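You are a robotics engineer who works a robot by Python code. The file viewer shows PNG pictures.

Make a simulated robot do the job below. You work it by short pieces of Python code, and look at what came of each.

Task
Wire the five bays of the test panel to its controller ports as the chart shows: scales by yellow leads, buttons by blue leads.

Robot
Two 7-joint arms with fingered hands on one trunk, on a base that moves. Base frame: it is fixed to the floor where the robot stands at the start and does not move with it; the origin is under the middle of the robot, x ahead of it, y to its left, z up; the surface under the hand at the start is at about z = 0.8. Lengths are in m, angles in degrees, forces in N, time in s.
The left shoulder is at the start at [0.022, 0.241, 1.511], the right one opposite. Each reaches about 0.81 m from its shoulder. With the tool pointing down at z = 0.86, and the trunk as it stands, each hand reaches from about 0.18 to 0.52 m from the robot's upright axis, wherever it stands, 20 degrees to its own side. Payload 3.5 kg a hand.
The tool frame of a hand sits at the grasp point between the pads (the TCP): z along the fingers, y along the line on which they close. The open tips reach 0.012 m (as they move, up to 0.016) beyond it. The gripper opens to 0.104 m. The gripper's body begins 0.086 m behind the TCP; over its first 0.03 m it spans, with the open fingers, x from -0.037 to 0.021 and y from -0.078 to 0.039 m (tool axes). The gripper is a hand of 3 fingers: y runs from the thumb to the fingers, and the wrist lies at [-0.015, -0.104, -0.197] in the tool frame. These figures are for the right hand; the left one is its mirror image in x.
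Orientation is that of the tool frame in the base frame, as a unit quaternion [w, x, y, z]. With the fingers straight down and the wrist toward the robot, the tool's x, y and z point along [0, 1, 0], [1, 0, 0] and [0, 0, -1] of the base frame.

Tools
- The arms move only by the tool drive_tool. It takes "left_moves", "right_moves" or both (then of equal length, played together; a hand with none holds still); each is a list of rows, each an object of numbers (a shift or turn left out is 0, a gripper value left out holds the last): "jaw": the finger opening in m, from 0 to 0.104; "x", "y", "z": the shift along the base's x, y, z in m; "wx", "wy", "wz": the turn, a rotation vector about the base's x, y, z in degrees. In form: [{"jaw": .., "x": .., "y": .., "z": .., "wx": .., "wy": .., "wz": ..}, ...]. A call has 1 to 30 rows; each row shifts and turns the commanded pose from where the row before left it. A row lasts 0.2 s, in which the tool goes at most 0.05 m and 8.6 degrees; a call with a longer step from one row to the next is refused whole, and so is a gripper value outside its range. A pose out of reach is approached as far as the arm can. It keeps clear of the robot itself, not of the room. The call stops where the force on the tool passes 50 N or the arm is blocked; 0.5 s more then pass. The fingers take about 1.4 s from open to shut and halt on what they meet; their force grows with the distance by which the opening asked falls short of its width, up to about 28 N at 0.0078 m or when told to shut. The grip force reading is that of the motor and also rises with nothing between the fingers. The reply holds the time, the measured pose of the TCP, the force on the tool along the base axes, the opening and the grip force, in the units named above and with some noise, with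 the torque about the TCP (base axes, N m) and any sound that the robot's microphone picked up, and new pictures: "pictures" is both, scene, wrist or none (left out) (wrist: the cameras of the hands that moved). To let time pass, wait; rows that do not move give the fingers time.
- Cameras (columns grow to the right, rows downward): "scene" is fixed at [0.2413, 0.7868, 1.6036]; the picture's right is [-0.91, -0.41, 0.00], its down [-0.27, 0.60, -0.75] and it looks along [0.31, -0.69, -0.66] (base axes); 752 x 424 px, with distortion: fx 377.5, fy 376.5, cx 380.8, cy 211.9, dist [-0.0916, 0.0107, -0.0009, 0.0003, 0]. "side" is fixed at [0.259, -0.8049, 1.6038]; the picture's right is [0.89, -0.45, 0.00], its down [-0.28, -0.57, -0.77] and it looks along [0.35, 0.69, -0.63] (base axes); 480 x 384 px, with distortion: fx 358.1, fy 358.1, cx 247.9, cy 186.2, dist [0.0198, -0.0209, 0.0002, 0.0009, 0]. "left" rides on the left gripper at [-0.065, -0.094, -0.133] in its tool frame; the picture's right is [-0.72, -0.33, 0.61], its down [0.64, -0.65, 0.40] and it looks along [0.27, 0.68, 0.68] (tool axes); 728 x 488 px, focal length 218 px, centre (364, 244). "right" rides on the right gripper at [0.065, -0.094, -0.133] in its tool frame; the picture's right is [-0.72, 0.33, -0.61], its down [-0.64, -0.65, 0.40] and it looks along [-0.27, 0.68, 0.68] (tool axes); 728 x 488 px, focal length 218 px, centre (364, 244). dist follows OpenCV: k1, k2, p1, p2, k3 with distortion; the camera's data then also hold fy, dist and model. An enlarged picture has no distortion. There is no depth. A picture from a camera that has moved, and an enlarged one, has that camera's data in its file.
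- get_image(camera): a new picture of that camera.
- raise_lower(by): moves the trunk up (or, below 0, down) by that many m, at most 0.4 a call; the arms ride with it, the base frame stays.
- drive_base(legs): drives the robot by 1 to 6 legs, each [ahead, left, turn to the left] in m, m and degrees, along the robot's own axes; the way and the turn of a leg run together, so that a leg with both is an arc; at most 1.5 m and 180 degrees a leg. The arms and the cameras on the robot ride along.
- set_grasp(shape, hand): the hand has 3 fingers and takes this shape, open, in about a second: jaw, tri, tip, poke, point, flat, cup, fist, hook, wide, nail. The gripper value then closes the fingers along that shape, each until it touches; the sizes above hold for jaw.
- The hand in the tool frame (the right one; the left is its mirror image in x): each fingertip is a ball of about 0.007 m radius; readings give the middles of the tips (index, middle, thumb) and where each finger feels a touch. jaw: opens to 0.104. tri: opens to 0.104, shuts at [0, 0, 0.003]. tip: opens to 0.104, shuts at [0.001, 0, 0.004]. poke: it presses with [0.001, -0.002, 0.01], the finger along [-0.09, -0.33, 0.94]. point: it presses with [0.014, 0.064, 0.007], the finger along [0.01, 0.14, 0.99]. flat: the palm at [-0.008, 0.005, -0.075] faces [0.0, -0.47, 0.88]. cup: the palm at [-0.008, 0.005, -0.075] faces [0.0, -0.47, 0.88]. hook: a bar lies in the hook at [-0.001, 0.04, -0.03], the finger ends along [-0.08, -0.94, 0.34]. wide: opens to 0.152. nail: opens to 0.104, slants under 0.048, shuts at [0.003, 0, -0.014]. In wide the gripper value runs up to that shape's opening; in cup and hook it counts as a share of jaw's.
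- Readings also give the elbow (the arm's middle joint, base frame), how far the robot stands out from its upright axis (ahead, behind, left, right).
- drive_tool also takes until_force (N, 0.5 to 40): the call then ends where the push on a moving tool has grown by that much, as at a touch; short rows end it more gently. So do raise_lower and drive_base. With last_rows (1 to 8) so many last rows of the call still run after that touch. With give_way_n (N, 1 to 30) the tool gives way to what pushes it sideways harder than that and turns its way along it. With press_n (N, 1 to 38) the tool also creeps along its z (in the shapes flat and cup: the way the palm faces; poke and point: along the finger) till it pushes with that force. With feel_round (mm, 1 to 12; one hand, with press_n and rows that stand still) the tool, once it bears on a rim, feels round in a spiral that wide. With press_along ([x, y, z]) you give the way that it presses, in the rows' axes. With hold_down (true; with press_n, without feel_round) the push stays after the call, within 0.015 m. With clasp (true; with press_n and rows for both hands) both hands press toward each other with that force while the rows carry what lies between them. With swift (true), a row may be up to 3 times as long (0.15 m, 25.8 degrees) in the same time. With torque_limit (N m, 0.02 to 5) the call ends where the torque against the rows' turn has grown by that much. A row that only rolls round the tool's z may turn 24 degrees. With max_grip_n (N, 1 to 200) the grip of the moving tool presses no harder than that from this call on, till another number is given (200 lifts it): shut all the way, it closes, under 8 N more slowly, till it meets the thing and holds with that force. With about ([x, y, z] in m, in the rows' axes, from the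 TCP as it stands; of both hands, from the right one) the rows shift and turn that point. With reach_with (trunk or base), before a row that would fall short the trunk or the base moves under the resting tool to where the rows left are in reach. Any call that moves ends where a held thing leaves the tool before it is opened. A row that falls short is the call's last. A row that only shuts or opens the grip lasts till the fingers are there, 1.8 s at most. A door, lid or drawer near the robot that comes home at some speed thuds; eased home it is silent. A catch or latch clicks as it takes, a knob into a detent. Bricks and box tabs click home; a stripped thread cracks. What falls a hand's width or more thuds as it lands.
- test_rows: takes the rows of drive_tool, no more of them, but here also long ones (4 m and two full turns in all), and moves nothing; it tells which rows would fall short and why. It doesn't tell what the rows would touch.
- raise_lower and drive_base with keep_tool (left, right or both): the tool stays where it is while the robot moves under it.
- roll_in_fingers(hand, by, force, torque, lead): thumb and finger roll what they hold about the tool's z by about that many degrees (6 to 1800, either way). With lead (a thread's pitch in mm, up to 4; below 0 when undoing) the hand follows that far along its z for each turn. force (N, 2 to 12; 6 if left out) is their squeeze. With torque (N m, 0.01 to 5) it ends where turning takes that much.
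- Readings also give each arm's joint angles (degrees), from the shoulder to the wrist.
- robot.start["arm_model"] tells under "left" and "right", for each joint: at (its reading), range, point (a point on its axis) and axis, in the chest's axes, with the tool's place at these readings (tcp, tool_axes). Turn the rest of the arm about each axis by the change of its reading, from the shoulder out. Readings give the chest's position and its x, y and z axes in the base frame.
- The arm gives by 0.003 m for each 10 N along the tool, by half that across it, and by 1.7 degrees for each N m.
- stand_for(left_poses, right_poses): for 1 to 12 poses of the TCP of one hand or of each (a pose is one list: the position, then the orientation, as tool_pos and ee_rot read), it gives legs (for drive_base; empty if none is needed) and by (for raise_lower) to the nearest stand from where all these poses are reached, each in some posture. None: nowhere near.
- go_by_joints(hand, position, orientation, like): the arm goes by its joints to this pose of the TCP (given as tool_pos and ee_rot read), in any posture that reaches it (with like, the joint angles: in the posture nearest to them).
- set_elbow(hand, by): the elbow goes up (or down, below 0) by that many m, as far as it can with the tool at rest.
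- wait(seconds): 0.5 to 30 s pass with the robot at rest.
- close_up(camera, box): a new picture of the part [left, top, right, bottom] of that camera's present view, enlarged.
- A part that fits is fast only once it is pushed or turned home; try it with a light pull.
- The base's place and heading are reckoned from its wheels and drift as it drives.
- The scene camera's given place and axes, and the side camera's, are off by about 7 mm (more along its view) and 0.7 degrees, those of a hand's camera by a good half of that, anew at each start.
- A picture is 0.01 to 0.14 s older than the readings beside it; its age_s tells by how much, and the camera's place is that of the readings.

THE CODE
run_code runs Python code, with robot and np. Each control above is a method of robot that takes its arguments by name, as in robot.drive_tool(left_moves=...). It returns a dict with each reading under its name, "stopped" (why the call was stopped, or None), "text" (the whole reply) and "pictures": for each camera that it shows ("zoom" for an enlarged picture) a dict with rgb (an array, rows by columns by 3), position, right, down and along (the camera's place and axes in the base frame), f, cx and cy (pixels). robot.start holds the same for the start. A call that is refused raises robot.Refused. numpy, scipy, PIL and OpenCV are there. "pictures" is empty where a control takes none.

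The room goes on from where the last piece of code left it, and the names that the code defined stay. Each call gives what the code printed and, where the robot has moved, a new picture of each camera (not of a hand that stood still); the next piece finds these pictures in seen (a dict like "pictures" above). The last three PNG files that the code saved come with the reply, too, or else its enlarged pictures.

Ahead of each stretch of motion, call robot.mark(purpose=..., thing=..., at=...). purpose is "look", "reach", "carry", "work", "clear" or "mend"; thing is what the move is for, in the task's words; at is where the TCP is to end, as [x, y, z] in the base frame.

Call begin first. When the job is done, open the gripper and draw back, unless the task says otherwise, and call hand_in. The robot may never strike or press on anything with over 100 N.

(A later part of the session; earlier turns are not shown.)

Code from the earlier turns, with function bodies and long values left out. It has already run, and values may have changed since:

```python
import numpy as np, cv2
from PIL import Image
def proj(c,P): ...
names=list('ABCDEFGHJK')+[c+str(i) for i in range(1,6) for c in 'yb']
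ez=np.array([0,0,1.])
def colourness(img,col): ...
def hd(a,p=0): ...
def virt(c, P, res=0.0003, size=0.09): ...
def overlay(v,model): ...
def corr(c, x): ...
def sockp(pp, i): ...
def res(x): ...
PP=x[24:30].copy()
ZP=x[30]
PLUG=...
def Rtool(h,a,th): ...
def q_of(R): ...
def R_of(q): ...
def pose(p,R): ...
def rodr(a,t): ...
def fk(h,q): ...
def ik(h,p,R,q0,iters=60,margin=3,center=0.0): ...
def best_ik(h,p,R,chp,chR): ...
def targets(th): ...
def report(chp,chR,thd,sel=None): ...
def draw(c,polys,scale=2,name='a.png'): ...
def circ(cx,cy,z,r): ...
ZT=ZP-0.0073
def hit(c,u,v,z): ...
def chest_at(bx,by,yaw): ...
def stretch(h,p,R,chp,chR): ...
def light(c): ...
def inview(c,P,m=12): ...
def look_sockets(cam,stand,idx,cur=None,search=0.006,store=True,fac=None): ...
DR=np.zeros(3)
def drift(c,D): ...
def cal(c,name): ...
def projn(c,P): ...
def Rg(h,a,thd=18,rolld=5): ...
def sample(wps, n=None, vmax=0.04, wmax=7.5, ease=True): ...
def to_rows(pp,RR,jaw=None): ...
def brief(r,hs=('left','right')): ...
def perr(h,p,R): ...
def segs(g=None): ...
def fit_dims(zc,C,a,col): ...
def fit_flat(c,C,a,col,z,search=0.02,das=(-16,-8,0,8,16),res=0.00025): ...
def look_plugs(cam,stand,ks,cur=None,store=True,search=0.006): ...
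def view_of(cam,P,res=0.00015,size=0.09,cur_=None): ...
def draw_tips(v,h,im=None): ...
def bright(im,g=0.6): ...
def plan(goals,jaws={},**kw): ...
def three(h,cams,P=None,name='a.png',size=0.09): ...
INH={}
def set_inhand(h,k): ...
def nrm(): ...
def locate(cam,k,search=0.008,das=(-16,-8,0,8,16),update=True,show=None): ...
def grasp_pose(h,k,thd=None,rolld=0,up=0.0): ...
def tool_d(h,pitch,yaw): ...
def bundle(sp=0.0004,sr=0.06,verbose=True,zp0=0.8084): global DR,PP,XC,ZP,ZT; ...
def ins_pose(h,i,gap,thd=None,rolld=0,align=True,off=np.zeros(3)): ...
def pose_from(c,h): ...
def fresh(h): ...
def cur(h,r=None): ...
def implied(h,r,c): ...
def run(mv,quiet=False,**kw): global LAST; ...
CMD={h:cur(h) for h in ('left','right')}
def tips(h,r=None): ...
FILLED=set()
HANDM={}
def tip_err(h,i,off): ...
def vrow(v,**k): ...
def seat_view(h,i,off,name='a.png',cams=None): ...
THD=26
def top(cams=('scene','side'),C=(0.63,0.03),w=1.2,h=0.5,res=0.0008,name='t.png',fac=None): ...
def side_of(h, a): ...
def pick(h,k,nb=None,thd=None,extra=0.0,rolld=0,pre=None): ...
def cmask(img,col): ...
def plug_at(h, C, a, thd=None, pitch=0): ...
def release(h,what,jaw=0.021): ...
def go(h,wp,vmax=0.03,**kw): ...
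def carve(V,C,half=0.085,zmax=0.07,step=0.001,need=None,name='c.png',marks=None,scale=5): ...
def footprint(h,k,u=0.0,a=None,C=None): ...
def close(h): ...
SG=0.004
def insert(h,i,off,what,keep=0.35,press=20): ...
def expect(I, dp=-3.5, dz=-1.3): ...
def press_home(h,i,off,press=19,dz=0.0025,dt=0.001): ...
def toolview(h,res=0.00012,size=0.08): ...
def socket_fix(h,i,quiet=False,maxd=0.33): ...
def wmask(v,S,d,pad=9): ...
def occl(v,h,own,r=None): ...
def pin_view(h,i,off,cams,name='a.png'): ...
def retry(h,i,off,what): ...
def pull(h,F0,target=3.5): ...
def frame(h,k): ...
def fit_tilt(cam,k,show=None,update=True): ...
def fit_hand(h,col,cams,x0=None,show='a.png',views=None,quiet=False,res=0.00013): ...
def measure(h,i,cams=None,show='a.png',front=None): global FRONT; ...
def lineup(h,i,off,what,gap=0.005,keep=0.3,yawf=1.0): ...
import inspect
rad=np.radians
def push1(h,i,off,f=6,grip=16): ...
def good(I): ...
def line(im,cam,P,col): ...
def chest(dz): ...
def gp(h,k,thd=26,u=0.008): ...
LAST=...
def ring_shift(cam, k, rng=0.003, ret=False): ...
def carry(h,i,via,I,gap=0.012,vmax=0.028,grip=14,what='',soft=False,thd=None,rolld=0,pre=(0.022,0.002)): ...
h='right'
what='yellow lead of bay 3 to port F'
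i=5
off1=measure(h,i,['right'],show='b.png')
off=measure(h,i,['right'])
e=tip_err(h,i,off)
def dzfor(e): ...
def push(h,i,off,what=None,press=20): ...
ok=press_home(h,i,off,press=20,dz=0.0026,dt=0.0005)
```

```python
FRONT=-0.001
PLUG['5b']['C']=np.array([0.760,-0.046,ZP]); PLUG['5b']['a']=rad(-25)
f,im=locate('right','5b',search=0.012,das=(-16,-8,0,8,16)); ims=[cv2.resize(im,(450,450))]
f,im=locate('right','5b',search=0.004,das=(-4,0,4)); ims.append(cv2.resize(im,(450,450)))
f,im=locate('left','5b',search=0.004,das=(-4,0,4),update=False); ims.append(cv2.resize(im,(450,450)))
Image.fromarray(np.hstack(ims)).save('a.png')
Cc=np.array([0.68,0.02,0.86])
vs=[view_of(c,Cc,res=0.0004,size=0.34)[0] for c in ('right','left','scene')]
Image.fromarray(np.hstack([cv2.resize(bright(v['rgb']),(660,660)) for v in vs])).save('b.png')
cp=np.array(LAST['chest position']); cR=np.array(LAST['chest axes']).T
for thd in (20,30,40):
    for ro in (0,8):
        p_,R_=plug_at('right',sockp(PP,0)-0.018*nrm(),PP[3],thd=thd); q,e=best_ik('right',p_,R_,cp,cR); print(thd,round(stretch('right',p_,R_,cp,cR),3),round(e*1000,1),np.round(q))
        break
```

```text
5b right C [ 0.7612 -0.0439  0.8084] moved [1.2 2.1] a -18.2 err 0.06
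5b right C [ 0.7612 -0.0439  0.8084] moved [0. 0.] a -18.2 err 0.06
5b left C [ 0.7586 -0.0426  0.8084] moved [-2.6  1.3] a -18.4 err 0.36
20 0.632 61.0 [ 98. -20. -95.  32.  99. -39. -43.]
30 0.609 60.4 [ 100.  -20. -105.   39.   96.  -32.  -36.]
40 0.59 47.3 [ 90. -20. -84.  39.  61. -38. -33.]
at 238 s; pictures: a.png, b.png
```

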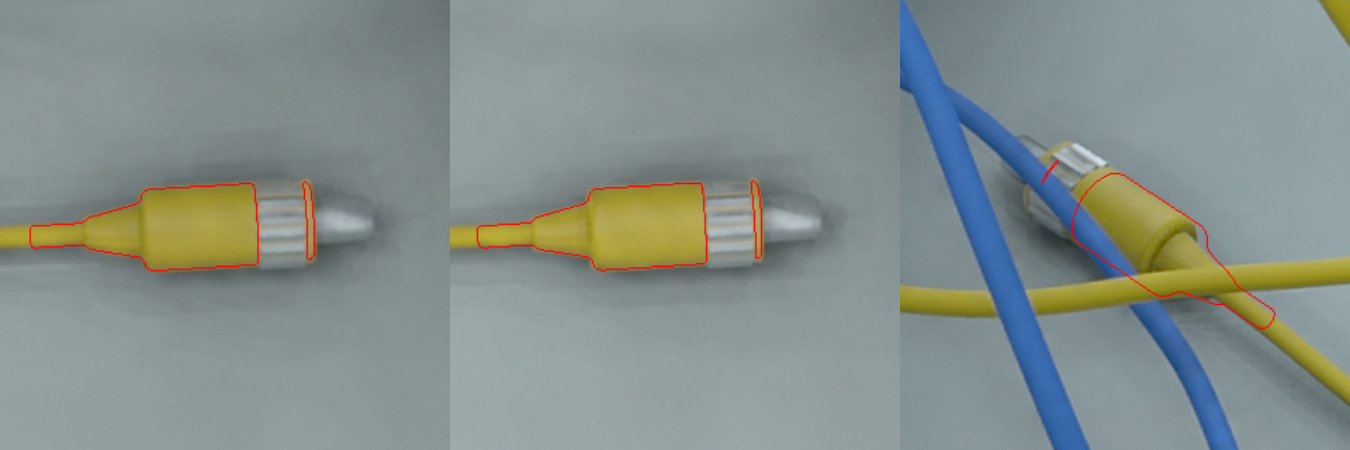

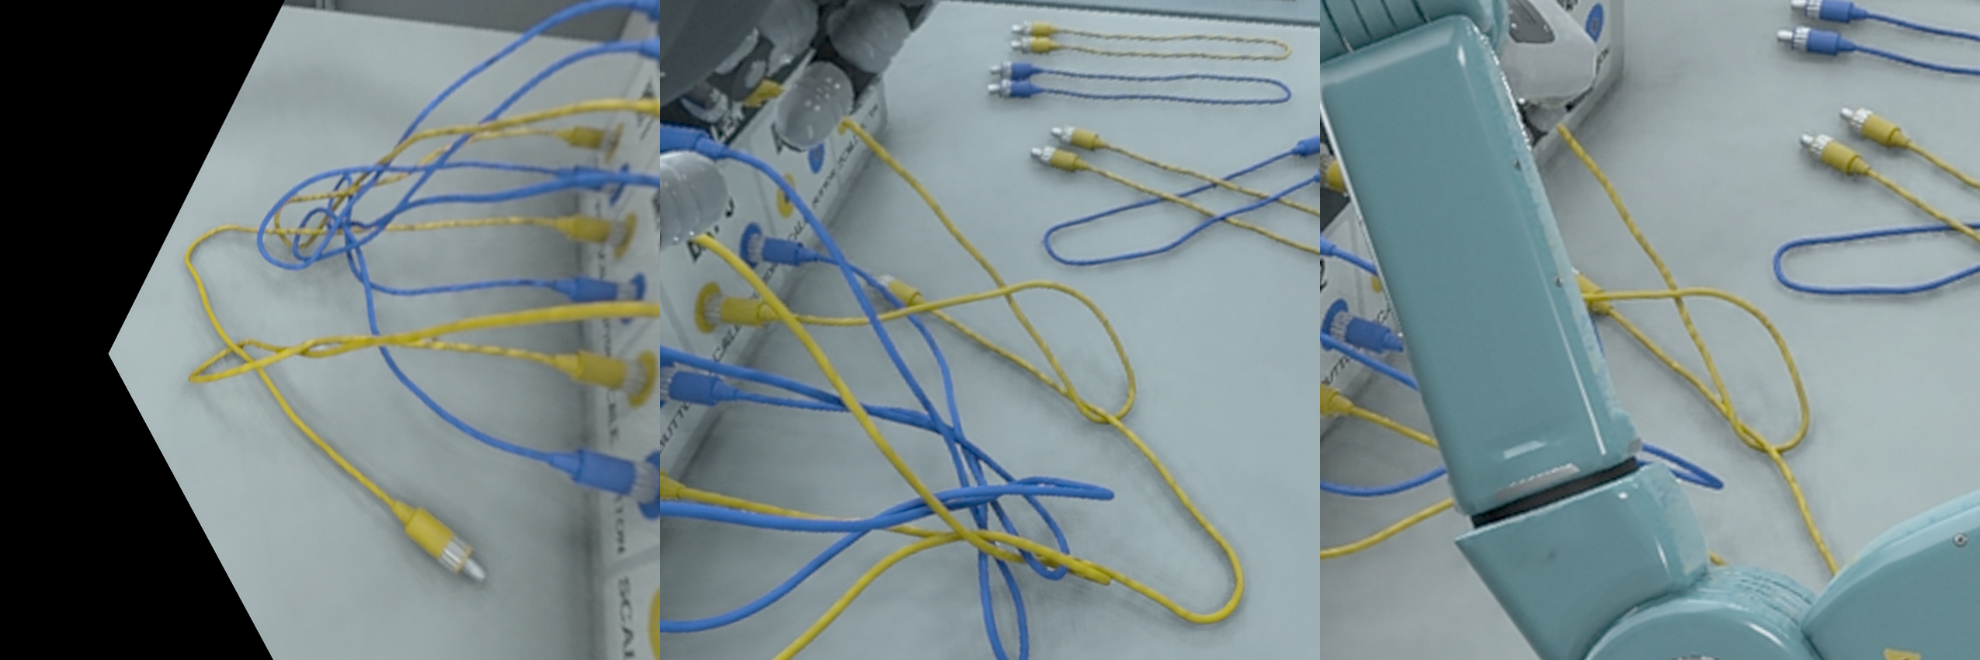

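```python
lft=np.array([-np.sin(rad(5)),np.cos(rad(5)),0])
for s in (0.10,0.13,0.16,0.2):
    out=[]
    for thd,gap in ((14,-0.004),(22,-0.004),(22,0.04)):
        p_,R_=plug_at('right',sockp(PP,0)-(0.018+gap)*nrm(),PP[3],thd=thd); q,e=best_ik('right',p_,R_,cp+s*lft,cR); out.append('%.3f e%.1f %s'%(stretch('right',p_,R_,cp+s*lft,cR),e*1000,np.round(q).astype(int).tolist()))
    print(s,' | '.join(out))
    out=[]
    for k in ('5b','7b','8a','9b'):
        p_,R_=gp('right',k); q,e=best_ik('right',p_,R_,cp+s*lft,cR); out.append('%s %.3f e%.1f %s'%(k,stretch('right',p_,R_,cp+s*lft,cR),e*1000,np.round(q).astype(int).tolist()))
    print('   ',' | '.join(out))
```

```text
0.1 0.594 e10.0 [98, -20, -90, 20, -68, 55, 118] | 0.573 e0.1 [87, -18, -56, 33, 66, -59, -56] | 0.536 e0.0 [80, -10, -59, 58, 58, -64, -40]
    5b 0.419 e0.0 [51, 38, -58, 100, 42, -50, -22] | 7b 0.390 e0.0 [36, 79, -55, 107, 93, -25, -69] | 8a 0.243 e4.5 [-13, 5, -11, 141, -49, -112, 33] | 9b 0.565 e0.0 [60, 53, -48, 40, 114, -80, -136]
0.13 0.580 e0.1 [91, -18, -53, 23, 74, -65, -62] | 0.558 e0.2 [85, -10, -58, 45, 67, -61, -52] | 0.520 e0.0 [79, -4, -59, 65, 60, -66, -39]
    5b 0.417 e0.1 [51, 43, -58, 100, 46, -48, -25] | 7b 0.406 e0.0 [34, 81, -52, 103, 106, -26, -83] | 8a 0.241 e6.4 [-13, 10, -6, 141, -41, -112, 34] | 9b 0.584 e0.8 [70, 43, -29, 11, -91, 91, 29]
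0.16 0.567 e0.0 [87, -10, -55, 38, 73, -68, -57] | 0.545 e0.0 [83, -4, -59, 53, 68, -63, -50] | 0.505 e0.1 [78, 1, -59, 71, 62, -67, -39]
    5b 0.418 e0.1 [51, 47, -58, 100, 51, -45, -29] | 7b 0.423 e0.0 [31, 82, -49, 98, 117, -29, -95] | 8a 0.243 e5.2 [-15, 17, -1, 141, -31, -112, 38] | 9b 0.604 e22.1 [86, 51, -135, 25, 5, 79, 20]
0.2 0.552 e0.0 [84, -1, -56, 49, 75, -70, -55] | 0.529 e0.0 [82, 3, -59, 61, 70, -65, -50] | 0.488 e0.1 [77, 8, -59, 78, 64, -68, -39]
    5b 0.423 e0.0 [51, 52, -58, 98, 58, -41, -35] | 7b 0.449 e0.0 [27, 82, -44, 91, 128, -34, -107] | 8a 0.251 e0.0 [-19, 28, 5, 141, -18, -110, 45] | 9b 0.631 e45.3 [80, 48, -138, 10, 13, 87, 17]
at 238 s; pictures: none, as the robot has not moved
```

```python
Cc=np.array([0.70,0.0,0.87])
V=[view_of(c,Cc,res=0.0003,size=0.30)[0] for c in ('right','left')]
carve(V,np.array([0.72,0.0,ZP]),half=0.10,zmax=0.17,name='c.png',marks=footprint('right','5b'),scale=5)
# left camera candidates
c=robot.get_image(camera='left')['pictures']['left']; cc=cal(c,'left'); p0,R0=cur('left')
def camat(p,R):
    T=R@R0.T; o=dict(cc); o['position']=p+T@(cc['position']-p0)
    for k_ in ('right','down','along'): o[k_]=T@cc[k_]
    return o
for C_,a_ in (([0.62,0.27,1.0],0),([0.62,0.27,1.0],25),([0.64,0.25,1.02],45),([0.62,0.27,0.98],60)):
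    p_,R_=plug_at('left',C_,rad(a_)); out=[]
    for s,k in ((0.18,0),(0,6),(0,9),(0,16),(0,19)):
        o=camat(p_+s*lft,R_); uv=proj(o,sockp(PP,k)-0.02*nrm())[0]; ins=0<uv[0]<728 and 0<uv[1]<488
        out.append((names[k],np.round(uv).tolist(),bool(HANDM['left'][int(uv[1]),int(uv[0])]) if ins else 'out'))
    print(C_,a_,np.round(camat(p_,R_)['position'],3),out)
```

```text
[0.62, 0.27, 1.0] 0 [0.512 0.359 1.079] [('A', [310.0, 265.0], True), ('G', [300.0, 227.0], True), ('K', [292.0, 198.0], True), ('y4', [340.0, 232.0], True), ('b5', [326.0, 204.0], False)]
[0.62, 0.27, 1.0] 25 [0.485 0.305 1.079] [('A', [319.0, 202.0], False), ('G', [313.0, 152.0], False), ('K', [309.0, 108.0], False), ('y4', [356.0, 165.0], False), ('b5', [346.0, 123.0], False)]
[0.64, 0.25, 1.02] 45 [0.501 0.237 1.099] [('A', [348.0, 159.0], False), ('G', [348.0, 87.0], False), ('K', [349.0, 12.0], False), ('y4', [396.0, 109.0], False), ('b5', [393.0, 42.0], False)]
[0.62, 0.27, 0.98] 60 [0.489 0.221 1.059] [('A', [335.0, 98.0], False), ('G', [347.0, -4.0], 'out'), ('K', [361.0, -132.0], 'out'), ('y4', [405.0, 36.0], False), ('b5', [418.0, -71.0], 'out')]
at 238 s; pictures: c.png
```

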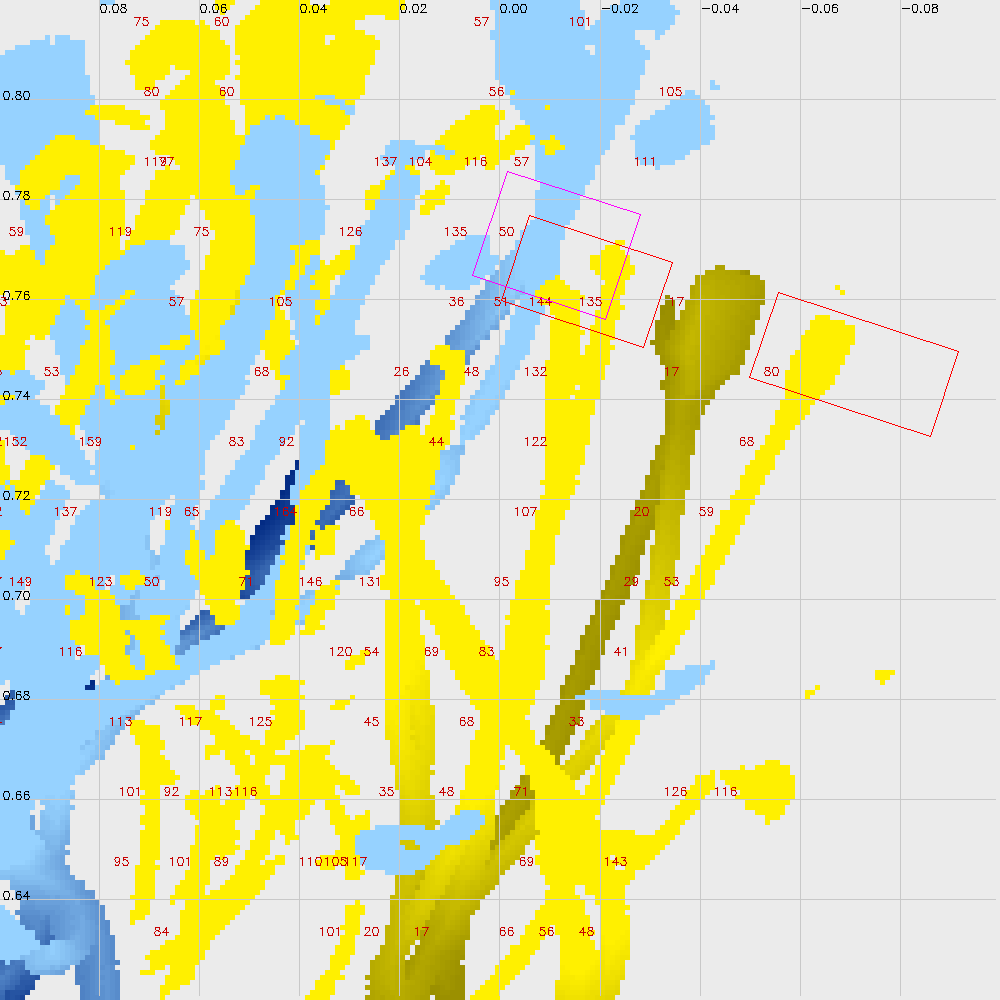

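```python
n=nrm(); l=np.cross(ez,n); p,R=CMD['right']
W=frame('right','5b')
wr=[(p-0.006*n+0.015*ez,R),(p-0.03*n+0.04*ez-0.012*l,R),W(-5,52,125,12),W(0,36,42,0)]
wl=[plug_at('left',[0.62,0.27,1.01],rad(25))]
mv=plan({'left':wl,'right':wr},vmax=0.03)
m=len(mv['right_moves'])
for k_,row in enumerate(mv['right_moves']):
    if k_>=4: row['jaw']=0.085
mv['left_moves'][0]['jaw']=0.05
t=robot.test_rows(**mv)['text']; print(t,m)
if 'short' not in t:
    release('right',what,0.021)
    robot.mark(purpose='reach',thing='free plug of the yellow lead of bay 2',at=W(0,33,0)[0].tolist())
    r=run(mv)
    print(r['left_fingertips'],r['right_fingertips']); print(np.round(tips('right'),4))
    FRONT=-0.001
    f,im=locate('right','5b',search=0.008,das=(-8,0,8),show='a.png')
```

```text
every row is in reach
left fingertips at the last pose, as now bent (base frame): [[0.629, 0.253, 1.01], [0.615, 0.27, 1.044], [0.613, 0.287, 1.011]]
right fingertips at the last pose, as now bent (base frame): [[0.747, -0.066, 0.849], [0.735, -0.076, 0.895], [0.74, -0.088, 0.851]] 10
left at [0.6304 0.2725 0.9977] miss [ 2.8 -0.6 -0.4] [-0.13  0.03  0.11] F [0.6, 0.0, -0.6] w 0.0501 gf 0.1 touch None elbow z 0.9952 q [32, 52, 2, 128, 76, -88, -39]
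right at [ 0.7533 -0.0784  0.8374] miss [ 0.6  1.1 -0.9] [ 0.37 -0.14 -0.01] F [-0.6, 0.0, -0.7] w 0.0858 gf 0.0 touch None elbow z 0.9752 q [56, 28, -59, 103, 35, -62, -12]
[[-0.0001, 0.0319, -0.0116], [0.0081, -0.003, -0.0471], [-0.0015, -0.0335, -0.0127]] [[-0.0005, 0.0511, 0.004], [-0.0091, -0.0033, -0.0472], [0.0002, -0.0515, 0.0037]]
[[ 0.7713 -0.0305  0.8344]
 [ 0.7402 -0.0779  0.8838]
 [ 0.7387 -0.1278  0.8337]]
5b right C [ 0.7614 -0.043   0.8084] moved [0.1 0.9] a -18.5 err 0.06
at 242 s; pictures: scene, right, left, side, a.png
```

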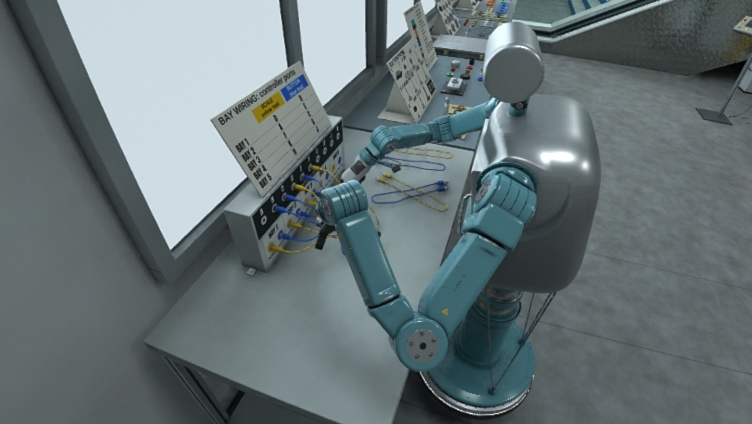

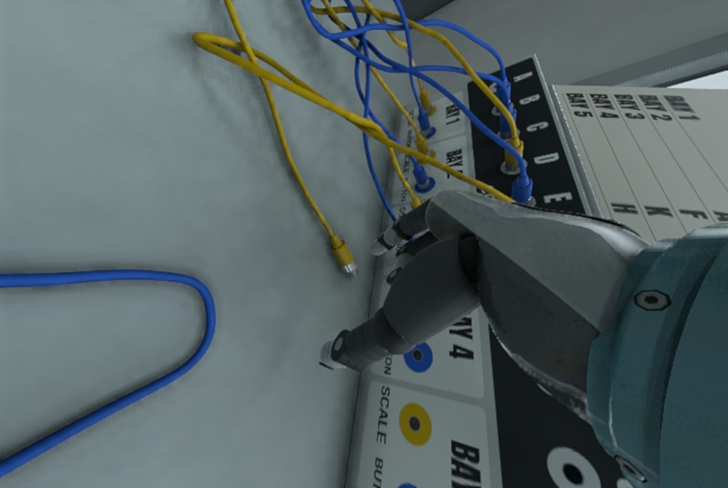

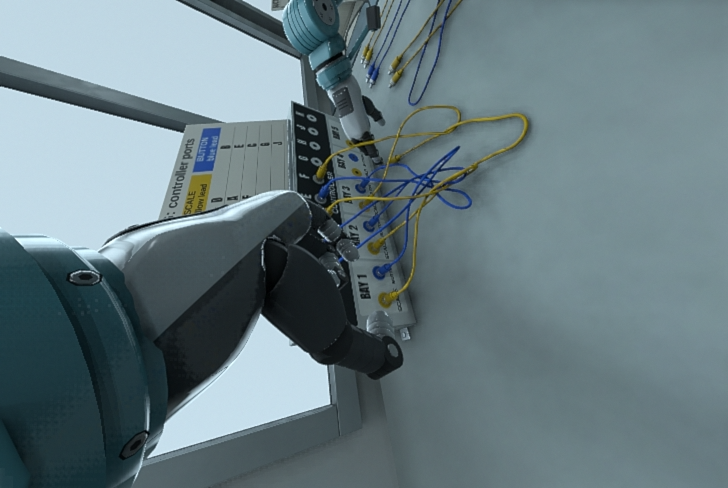

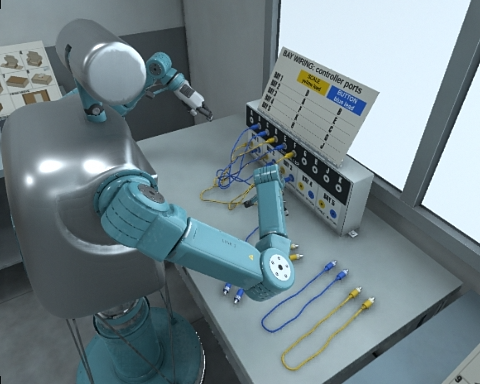

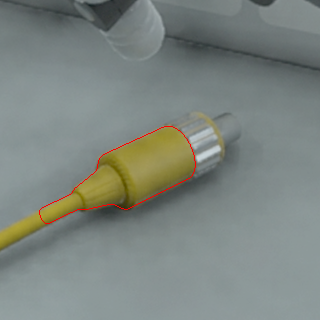

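```python
h='right'; P=PLUG['5b']; f_=hd(P['a']); t_=side_of(h,P['a']); p,R=CMD[h]
tip=np.array(LAST['right_fingertips'][0]); 
def tipat(ff,u,hh): return (np.array([*(P['C']+(ff*f_+u*t_)*0.001)[:2],ZT+hh*0.001])-R@tip,R)
a0=tipat(-5,-18,20); a1=tipat(-5,-17.5,9.5); a2=tipat(-6,-6,9.0); a3=tipat(-8,7,9.0); a4=tipat(-10,18,9.0); a5=tipat(-10,15,23)
Cn=P['C']+0.031*t_-0.004*f_; an=P['a']-rad(8)
g=plug_at(h,Cn-SG*hd(an)+0.03*ez,an)
pts=[CMD[h],a0,a1,a2,a3,a4,a5]
rows=[vrow(b[0]-a[0]) for a,b in zip(pts[:-1],pts[1:])]+to_rows(*sample([a5,g],n=3),jaw=0.022)
print(robot.test_rows(right_moves=rows)['text'])
r=run({'right_moves':rows}); print(r['right_fingertips'])
P['C']=Cn; P['a']=an; FRONT=-0.001
f,im=locate('right','5b',search=0.014,das=(-16,-8,0,8,16),show='a.png')
```

```text
every row is in reach
right fingertips at the last pose, as now bent (base frame): [[0.775, -0.029, 0.824], [0.738, -0.07, 0.874], [0.729, -0.119, 0.825]]
right at [ 0.7496 -0.0741  0.8259] miss [-1.5 -1.7  0.4] [-0.35 -0.03  0.13] F [-0.2, 0.2, 0.6] w 0.0327 gf 9.3 touch None elbow z 0.9626 q [54, 24, -60, 103, 26, -67, -2]
[[0.0018, 0.0202, -0.0148], [-0.0091, -0.0033, -0.0472], [0.0016, -0.0209, -0.0152]]
5b right C [ 0.7485 -0.0706  0.8084] moved [0.8 0.6] a -28.9 err 0.05
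at 245 s; pictures: scene, right, side, a.png
```

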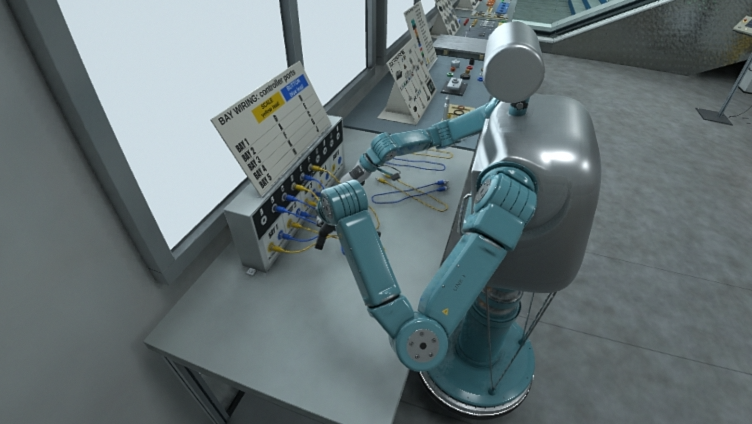

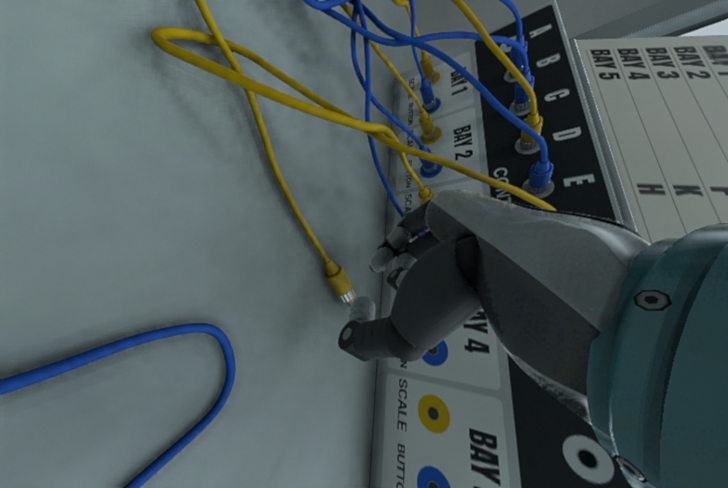

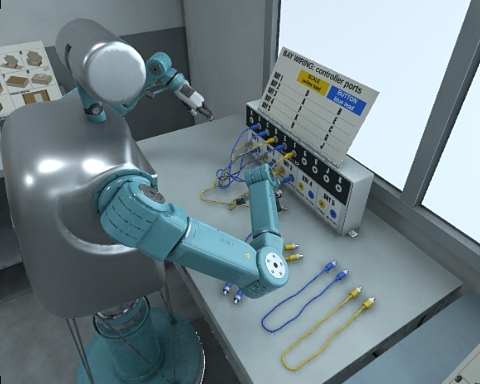

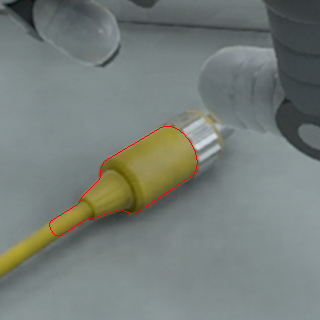

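```python
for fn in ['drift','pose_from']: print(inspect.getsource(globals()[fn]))
print(DR)
g0,R=grasp_pose(h,'5b')
mv=plan({h:[(g0+0.017*ez,R),(g0+0.002*ez,R)]},vmax=0.011); r=run(mv)
ok=close(h); print(ok)
I=fit_hand(h,'y',['right'],x0=[18.5,0,0,THD,0],show='b.png')
```

```text
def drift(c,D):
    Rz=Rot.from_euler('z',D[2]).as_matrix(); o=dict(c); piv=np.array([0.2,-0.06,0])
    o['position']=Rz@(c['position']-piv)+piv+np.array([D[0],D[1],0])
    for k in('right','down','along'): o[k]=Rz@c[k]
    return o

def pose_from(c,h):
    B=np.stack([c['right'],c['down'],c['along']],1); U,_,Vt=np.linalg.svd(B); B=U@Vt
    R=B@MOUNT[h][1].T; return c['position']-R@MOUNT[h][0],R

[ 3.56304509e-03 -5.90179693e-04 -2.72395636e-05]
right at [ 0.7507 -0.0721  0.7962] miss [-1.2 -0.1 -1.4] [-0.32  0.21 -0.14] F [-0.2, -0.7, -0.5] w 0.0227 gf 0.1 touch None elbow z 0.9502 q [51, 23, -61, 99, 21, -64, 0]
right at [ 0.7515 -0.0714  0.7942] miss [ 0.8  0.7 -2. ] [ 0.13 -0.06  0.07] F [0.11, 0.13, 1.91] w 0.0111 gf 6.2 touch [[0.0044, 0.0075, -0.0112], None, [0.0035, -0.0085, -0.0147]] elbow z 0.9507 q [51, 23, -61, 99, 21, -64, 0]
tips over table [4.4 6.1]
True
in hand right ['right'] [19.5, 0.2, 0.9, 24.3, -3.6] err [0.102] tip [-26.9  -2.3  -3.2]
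at 248 s; pictures: scene, right, side, b.png
```

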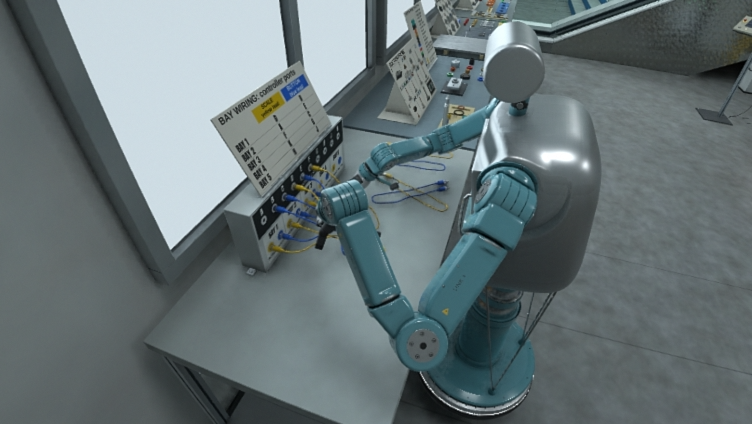

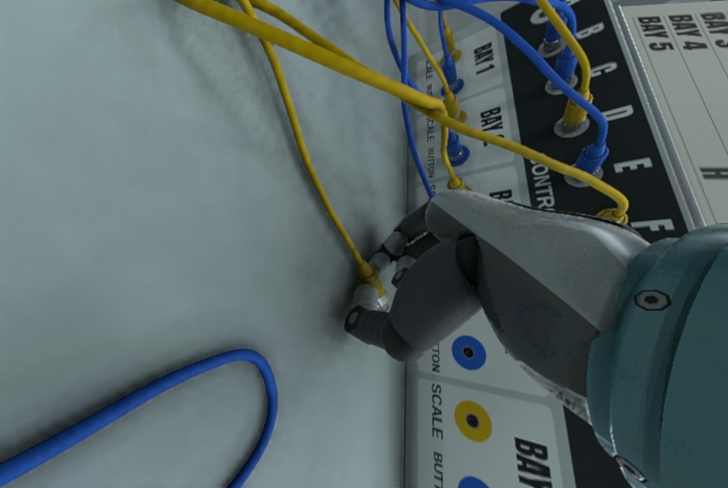

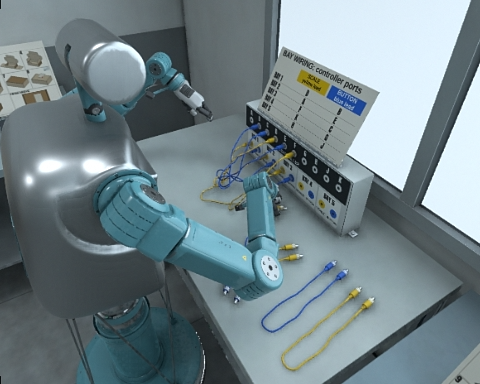

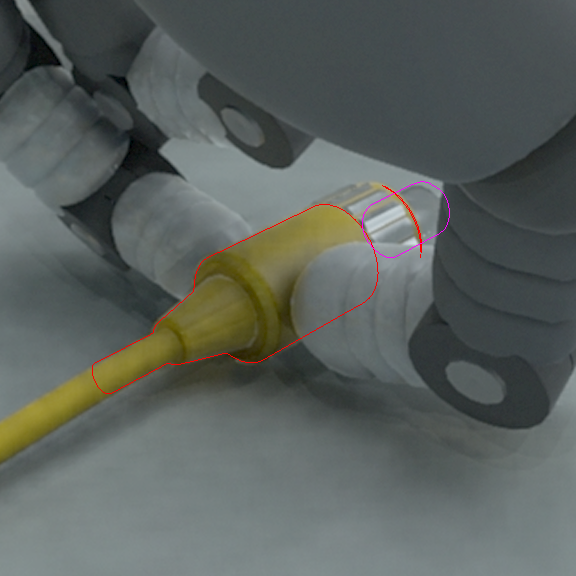

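```python
what='yellow lead of bay 2 to port A'; i=0
INH[h]=expect(I,dp=-7)
robot.mark(purpose='carry',thing=what,at=ins_pose(h,0,0.012)[0].tolist())
p0,R0=CMD[h]
wp=[plug_at(h,[0.725,-0.082,0.865],rad(-27)),plug_at(h,[0.672,-0.062,0.955],rad(-8)),plug_at(h,[0.655,-0.02,0.985],rad(5))]
rows=[dict(z=0.005)]+to_rows(*sample([(p0+0.005*ez,R0)]+wp,vmax=0.028))
t=robot.test_rows(right_moves=rows)['text']; print(t)
if 'every row' in t:
    r=run({'right_moves':rows},max_grip_n=13)
    if r['right_grip_width']>0.006:
        r=robot.drive_base(legs=[[0,0.18,0]]); print(r['text']); LAST=r
        for hh in ('left','right'): fresh(hh); CMD[hh]=cur(hh)
        print(CMD['right'][0])
        Image.fromarray(robot.get_image(camera='right')['pictures']['right']['rgb']).save('a.png')
```

```text
every row is in reach
right fingertips at the last pose, as now bent (base frame): [[0.654, -0.008, 0.984], [0.647, -0.023, 1.027], [0.655, -0.034, 0.986]]
right at [ 0.6632 -0.0178  0.971 ] miss [ 0.6  1.2 -1.1] [-0.05 -0.12 -0.17] F [-0.1, 0.1, -1.3] w 0.0108 gf 6.1 touch [[0.004, 0.0074, -0.0147], None, [0.0035, -0.0073, -0.015]] elbow z 1.0218 q [68, 23, -55, 118, 57, -79, -20]
clock: 252.3
left_tool_pos: [0.613, 0.4537, 0.9987]
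left_ee_rot: [-0.047, 0.951, 0.212, 0.219]
left_force: [-0.3, -0.3, -0.1]
left_ft_torque: [0.02, 0.01, -0.03]
left_grip_width: 0.0501
left_gripper_force: 0.1
left_shape: nail
left_fingertips: [[-0.0001, 0.0319, -0.0116], [0.0081, -0.003, -0.0471], [-0.0015, -0.0335, -0.0127]]
left_joint angles: [32.5, 52.3, 2.7, 128.2, 76.0, -88.6, -39.2]
left_elbow: [0.3164, 0.6144, 0.9999]
right_tool_pos: [0.6488, 0.1626, 0.9733]
right_ee_rot: [0.224, -0.041, 0.974, 0.011]
right_force: [0.4, -0.4, 0.2]
right_ft_torque: [-0.02, -0.02, 0.02]
right_grip_width: 0.0108
right_gripper_force: 5.6
right_shape: nail
right_fingertips: [[0.0032, 0.0119, -0.0144], [-0.0076, -0.0025, -0.0593], [0.0026, -0.0131, -0.016]]
right_touch: [[0.0023, 0.0071, -0.0131], -, [0.0032, -0.0079, -0.015]]
right_joint angles: [68.6, 23.6, -54.9, 118.8, 57.2, -79.0, -20.0]
right_elbow: [0.5434, -0.1915, 1.0241]
trunk travel left (down, up): [-0.253, 0.501]
robot x, y, heading: [0.1759, 0.1183, 5.0]
stands out: [0.485, 0.24, 0.558, 0.409]
chest position: [0.2408, 0.1243, 1.1591]
chest axes: [[0.9819, 0.088, -0.168], [-0.0894, 0.996, -0.0002], [0.1673, 0.0152, 0.9858]]
[0.64597257 0.1626138  0.97208761]
at 252 s; pictures: scene, right, left, side, a.png
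```

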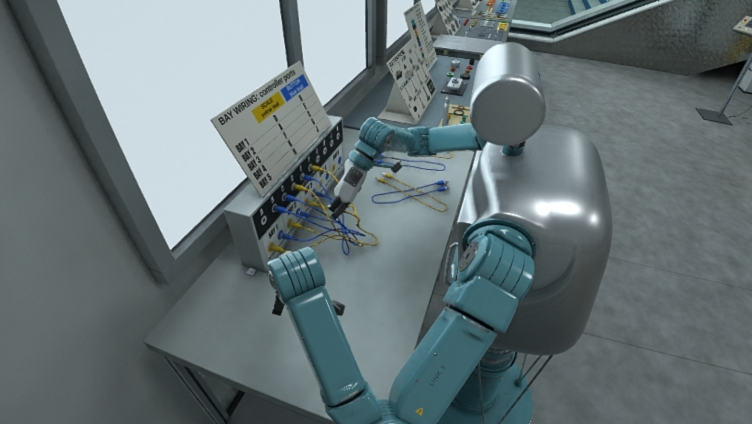

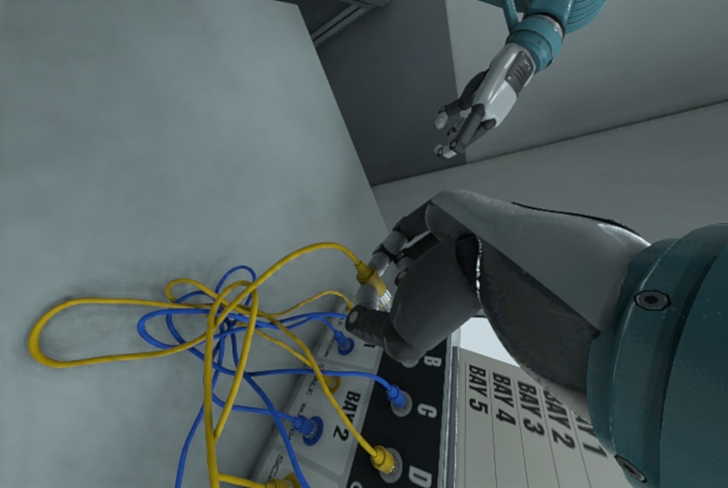

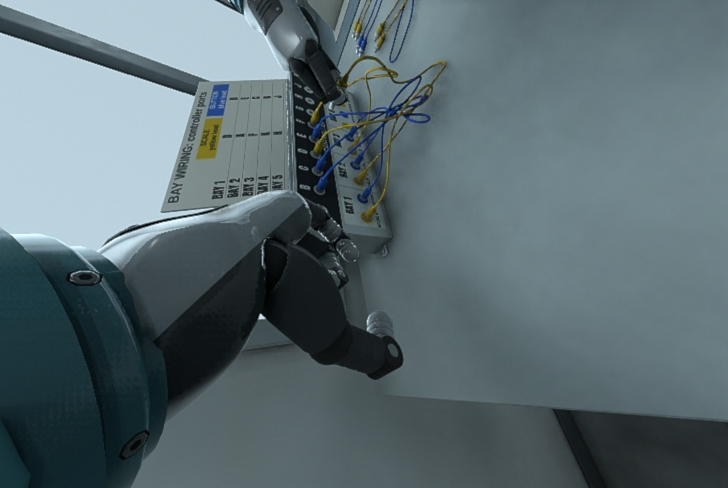

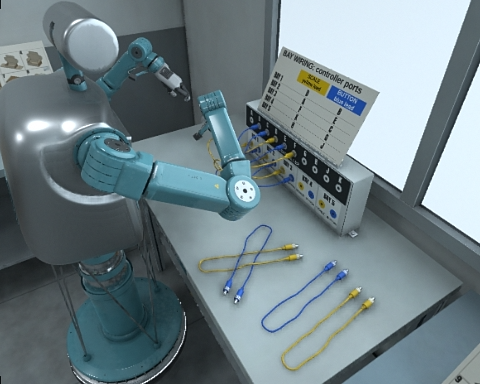

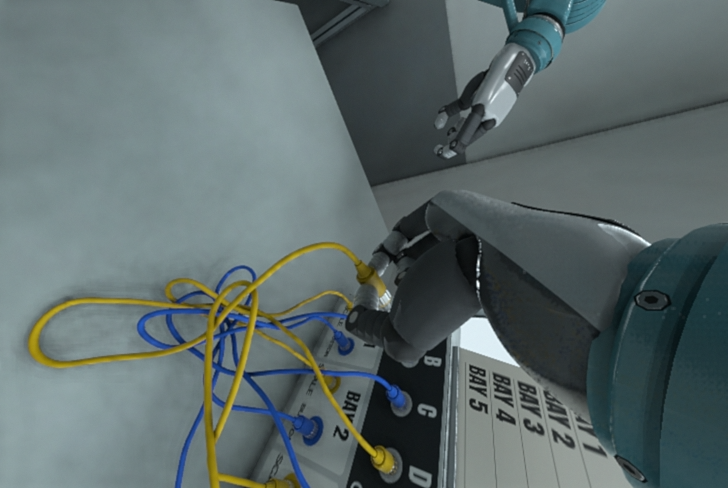

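```python
o1=socket_fix('right',0,maxd=0.4); o2=socket_fix('left',0,maxd=0.55)
FRONT=-0.002
I=fit_hand('right','y',['right','left'],x0=INH['right']['x'],show='a.png')
I1=fit_hand('right','y',['right','scene'],x0=INH['right']['x'],show='b.png')
ims=[]
for cam,k in (('right',2),('right',13),('left',1),('left',10)):
    s,im,nn=ring_shift(cam,k,rng=0.006); print(cam,names[k],np.round(s*1000,2),nn); ims.append(im)
Image.fromarray(np.hstack(ims)).save('c.png')
```

```text
rings [('B', 20), ('C', 38), ('D', 29), ('b1', 37), ('y2', 24), ('b2', 39)] -> socket offset [-2.11  3.22  0.61] median 0.14
rings [('B', 38), ('C', 36), ('D', 33), ('y1', 38), ('b1', 37), ('y2', 36)] -> socket offset [0.29 2.75 0.35] median 0.09
in hand right ['right', 'left'] [19.6, 0.3, 1.0, 19.5, -0.9, -1.5, -0.5] err [0.105, 0.199] tip [-28.   -0.4  -5.6]
in hand right ['right', 'scene'] [19.3, -0.1, 1.3, 20.1, -0.4, -0.4, -2.3] err [0.106, 0.07] tip [-27.7  -0.5  -5.7]
right C [-3.82 -0.09] 56
right b2 [-3.63  0.35] 58
left B [-2.32  0.16] 57
left y1 [-2.72  0.33] 57
at 252 s; pictures: a.png, b.png, c.png
```

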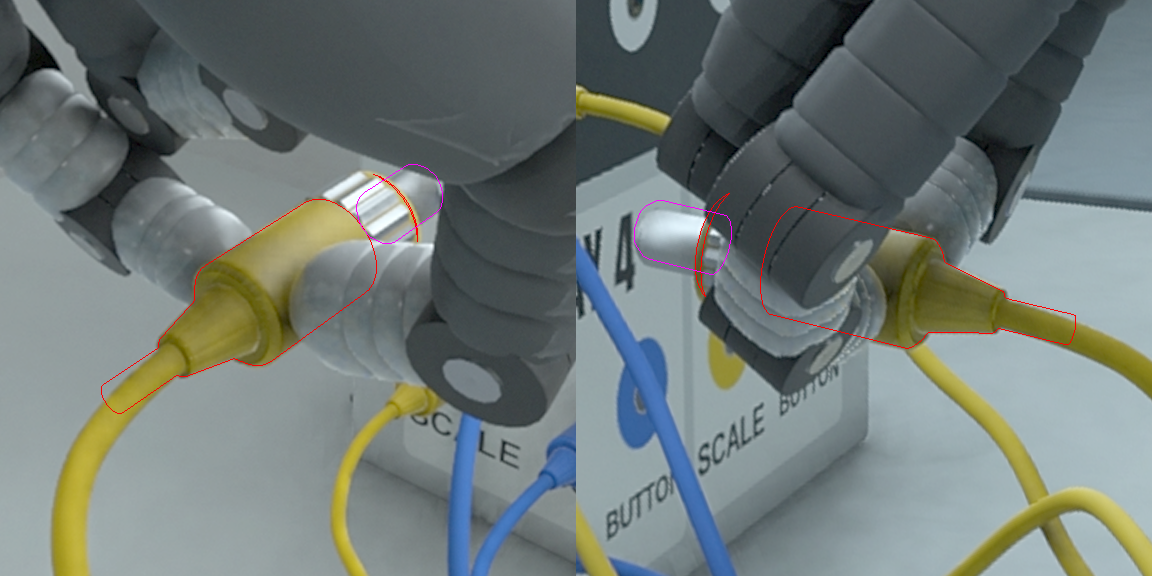

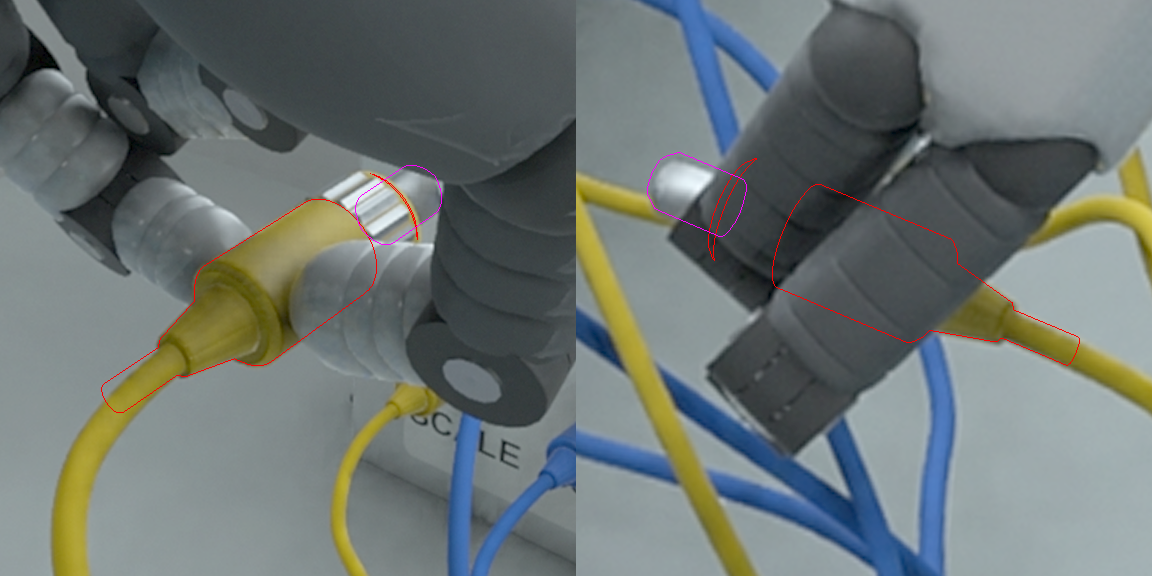

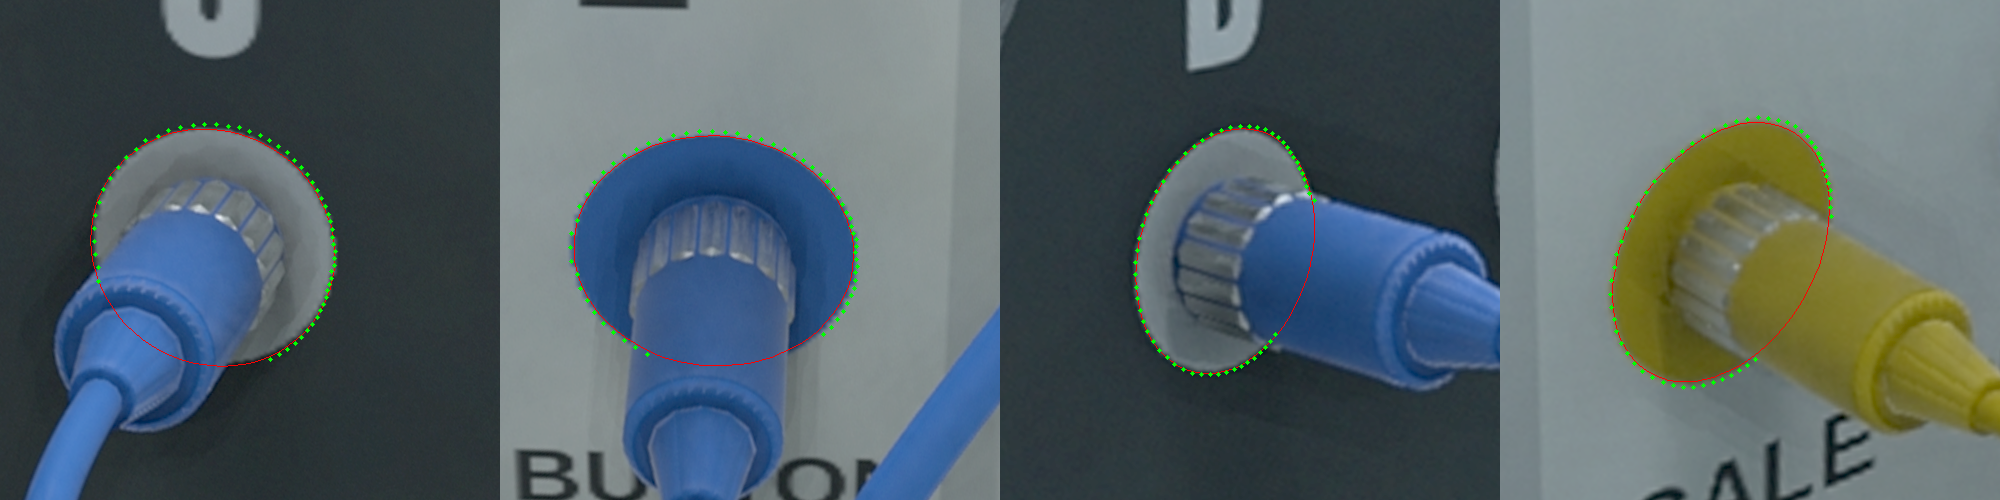

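```python
def shift_world(dx,dy):
    s0=sockp(PP,0).copy(); PP[0]+=dx; PP[1]+=dy; DR[0]+=dx; DR[1]+=dy
    for v in PLUG.values(): v['C']=v['C']+np.array([dx,dy,0])
    print('socket moved by',np.round((sockp(PP,0)-s0)*1000,2))
shift_world(-0.0008,0.0029)
assert abs(socket_fix('left',0,maxd=0.55)[1])<0.001
INH[h]=expect(I,dp=-1.5,dz=-0.5)
g=ins_pose(h,0,0.012); n=nrm(); l=np.cross(ez,n)
wp=[plug_at(h,[0.70,0.235,0.982],rad(5),thd=21),(g[0]-0.02*n+0.004*ez+0.002*l,g[1]),g]
r=go(h,wp,vmax=0.024,max_grip_n=14)
if r: off=measure(h,0,['right','left'])
```

```text
socket moved by [-0.8  2.9  0. ]
rings [('B', 38), ('C', 37), ('D', 32), ('y1', 38), ('b1', 37), ('y2', 36)] -> socket offset [ 0.94 -0.09  0.39] median 0.09
right at [0.7756 0.2514 0.9462] miss [ 2.4 -0.1 -0.2] [-0.    0.01 -0.06] F [-0.7, 0.5, -0.4] w 0.0087 gf 5.9 touch [[0.0014, 0.0059, -0.0126], None, [0.0022, -0.0081, -0.0148]] elbow z 1.067 q [79, 0, -54, 62, 66, -69, -47]
in hand right ['right', 'left'] [19.9, -0.2, 1.0, 15.5, 0.6, 0.2, -0.0] err [0.137, 0.104] tip [-28.9  -0.8  -7.6]
rings [('B', 37), ('C', 13), ('y1', 25), ('b1', 37), ('y2', 25)] -> socket offset [0.8  0.12 0.31] median 0.13
{'gap': 10.3, 'left': -0.8, 'up': 1.4, 'yaw': 1.5, 'pitch': 2.6}
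at 255 s; pictures: scene, right, side, a.png
```

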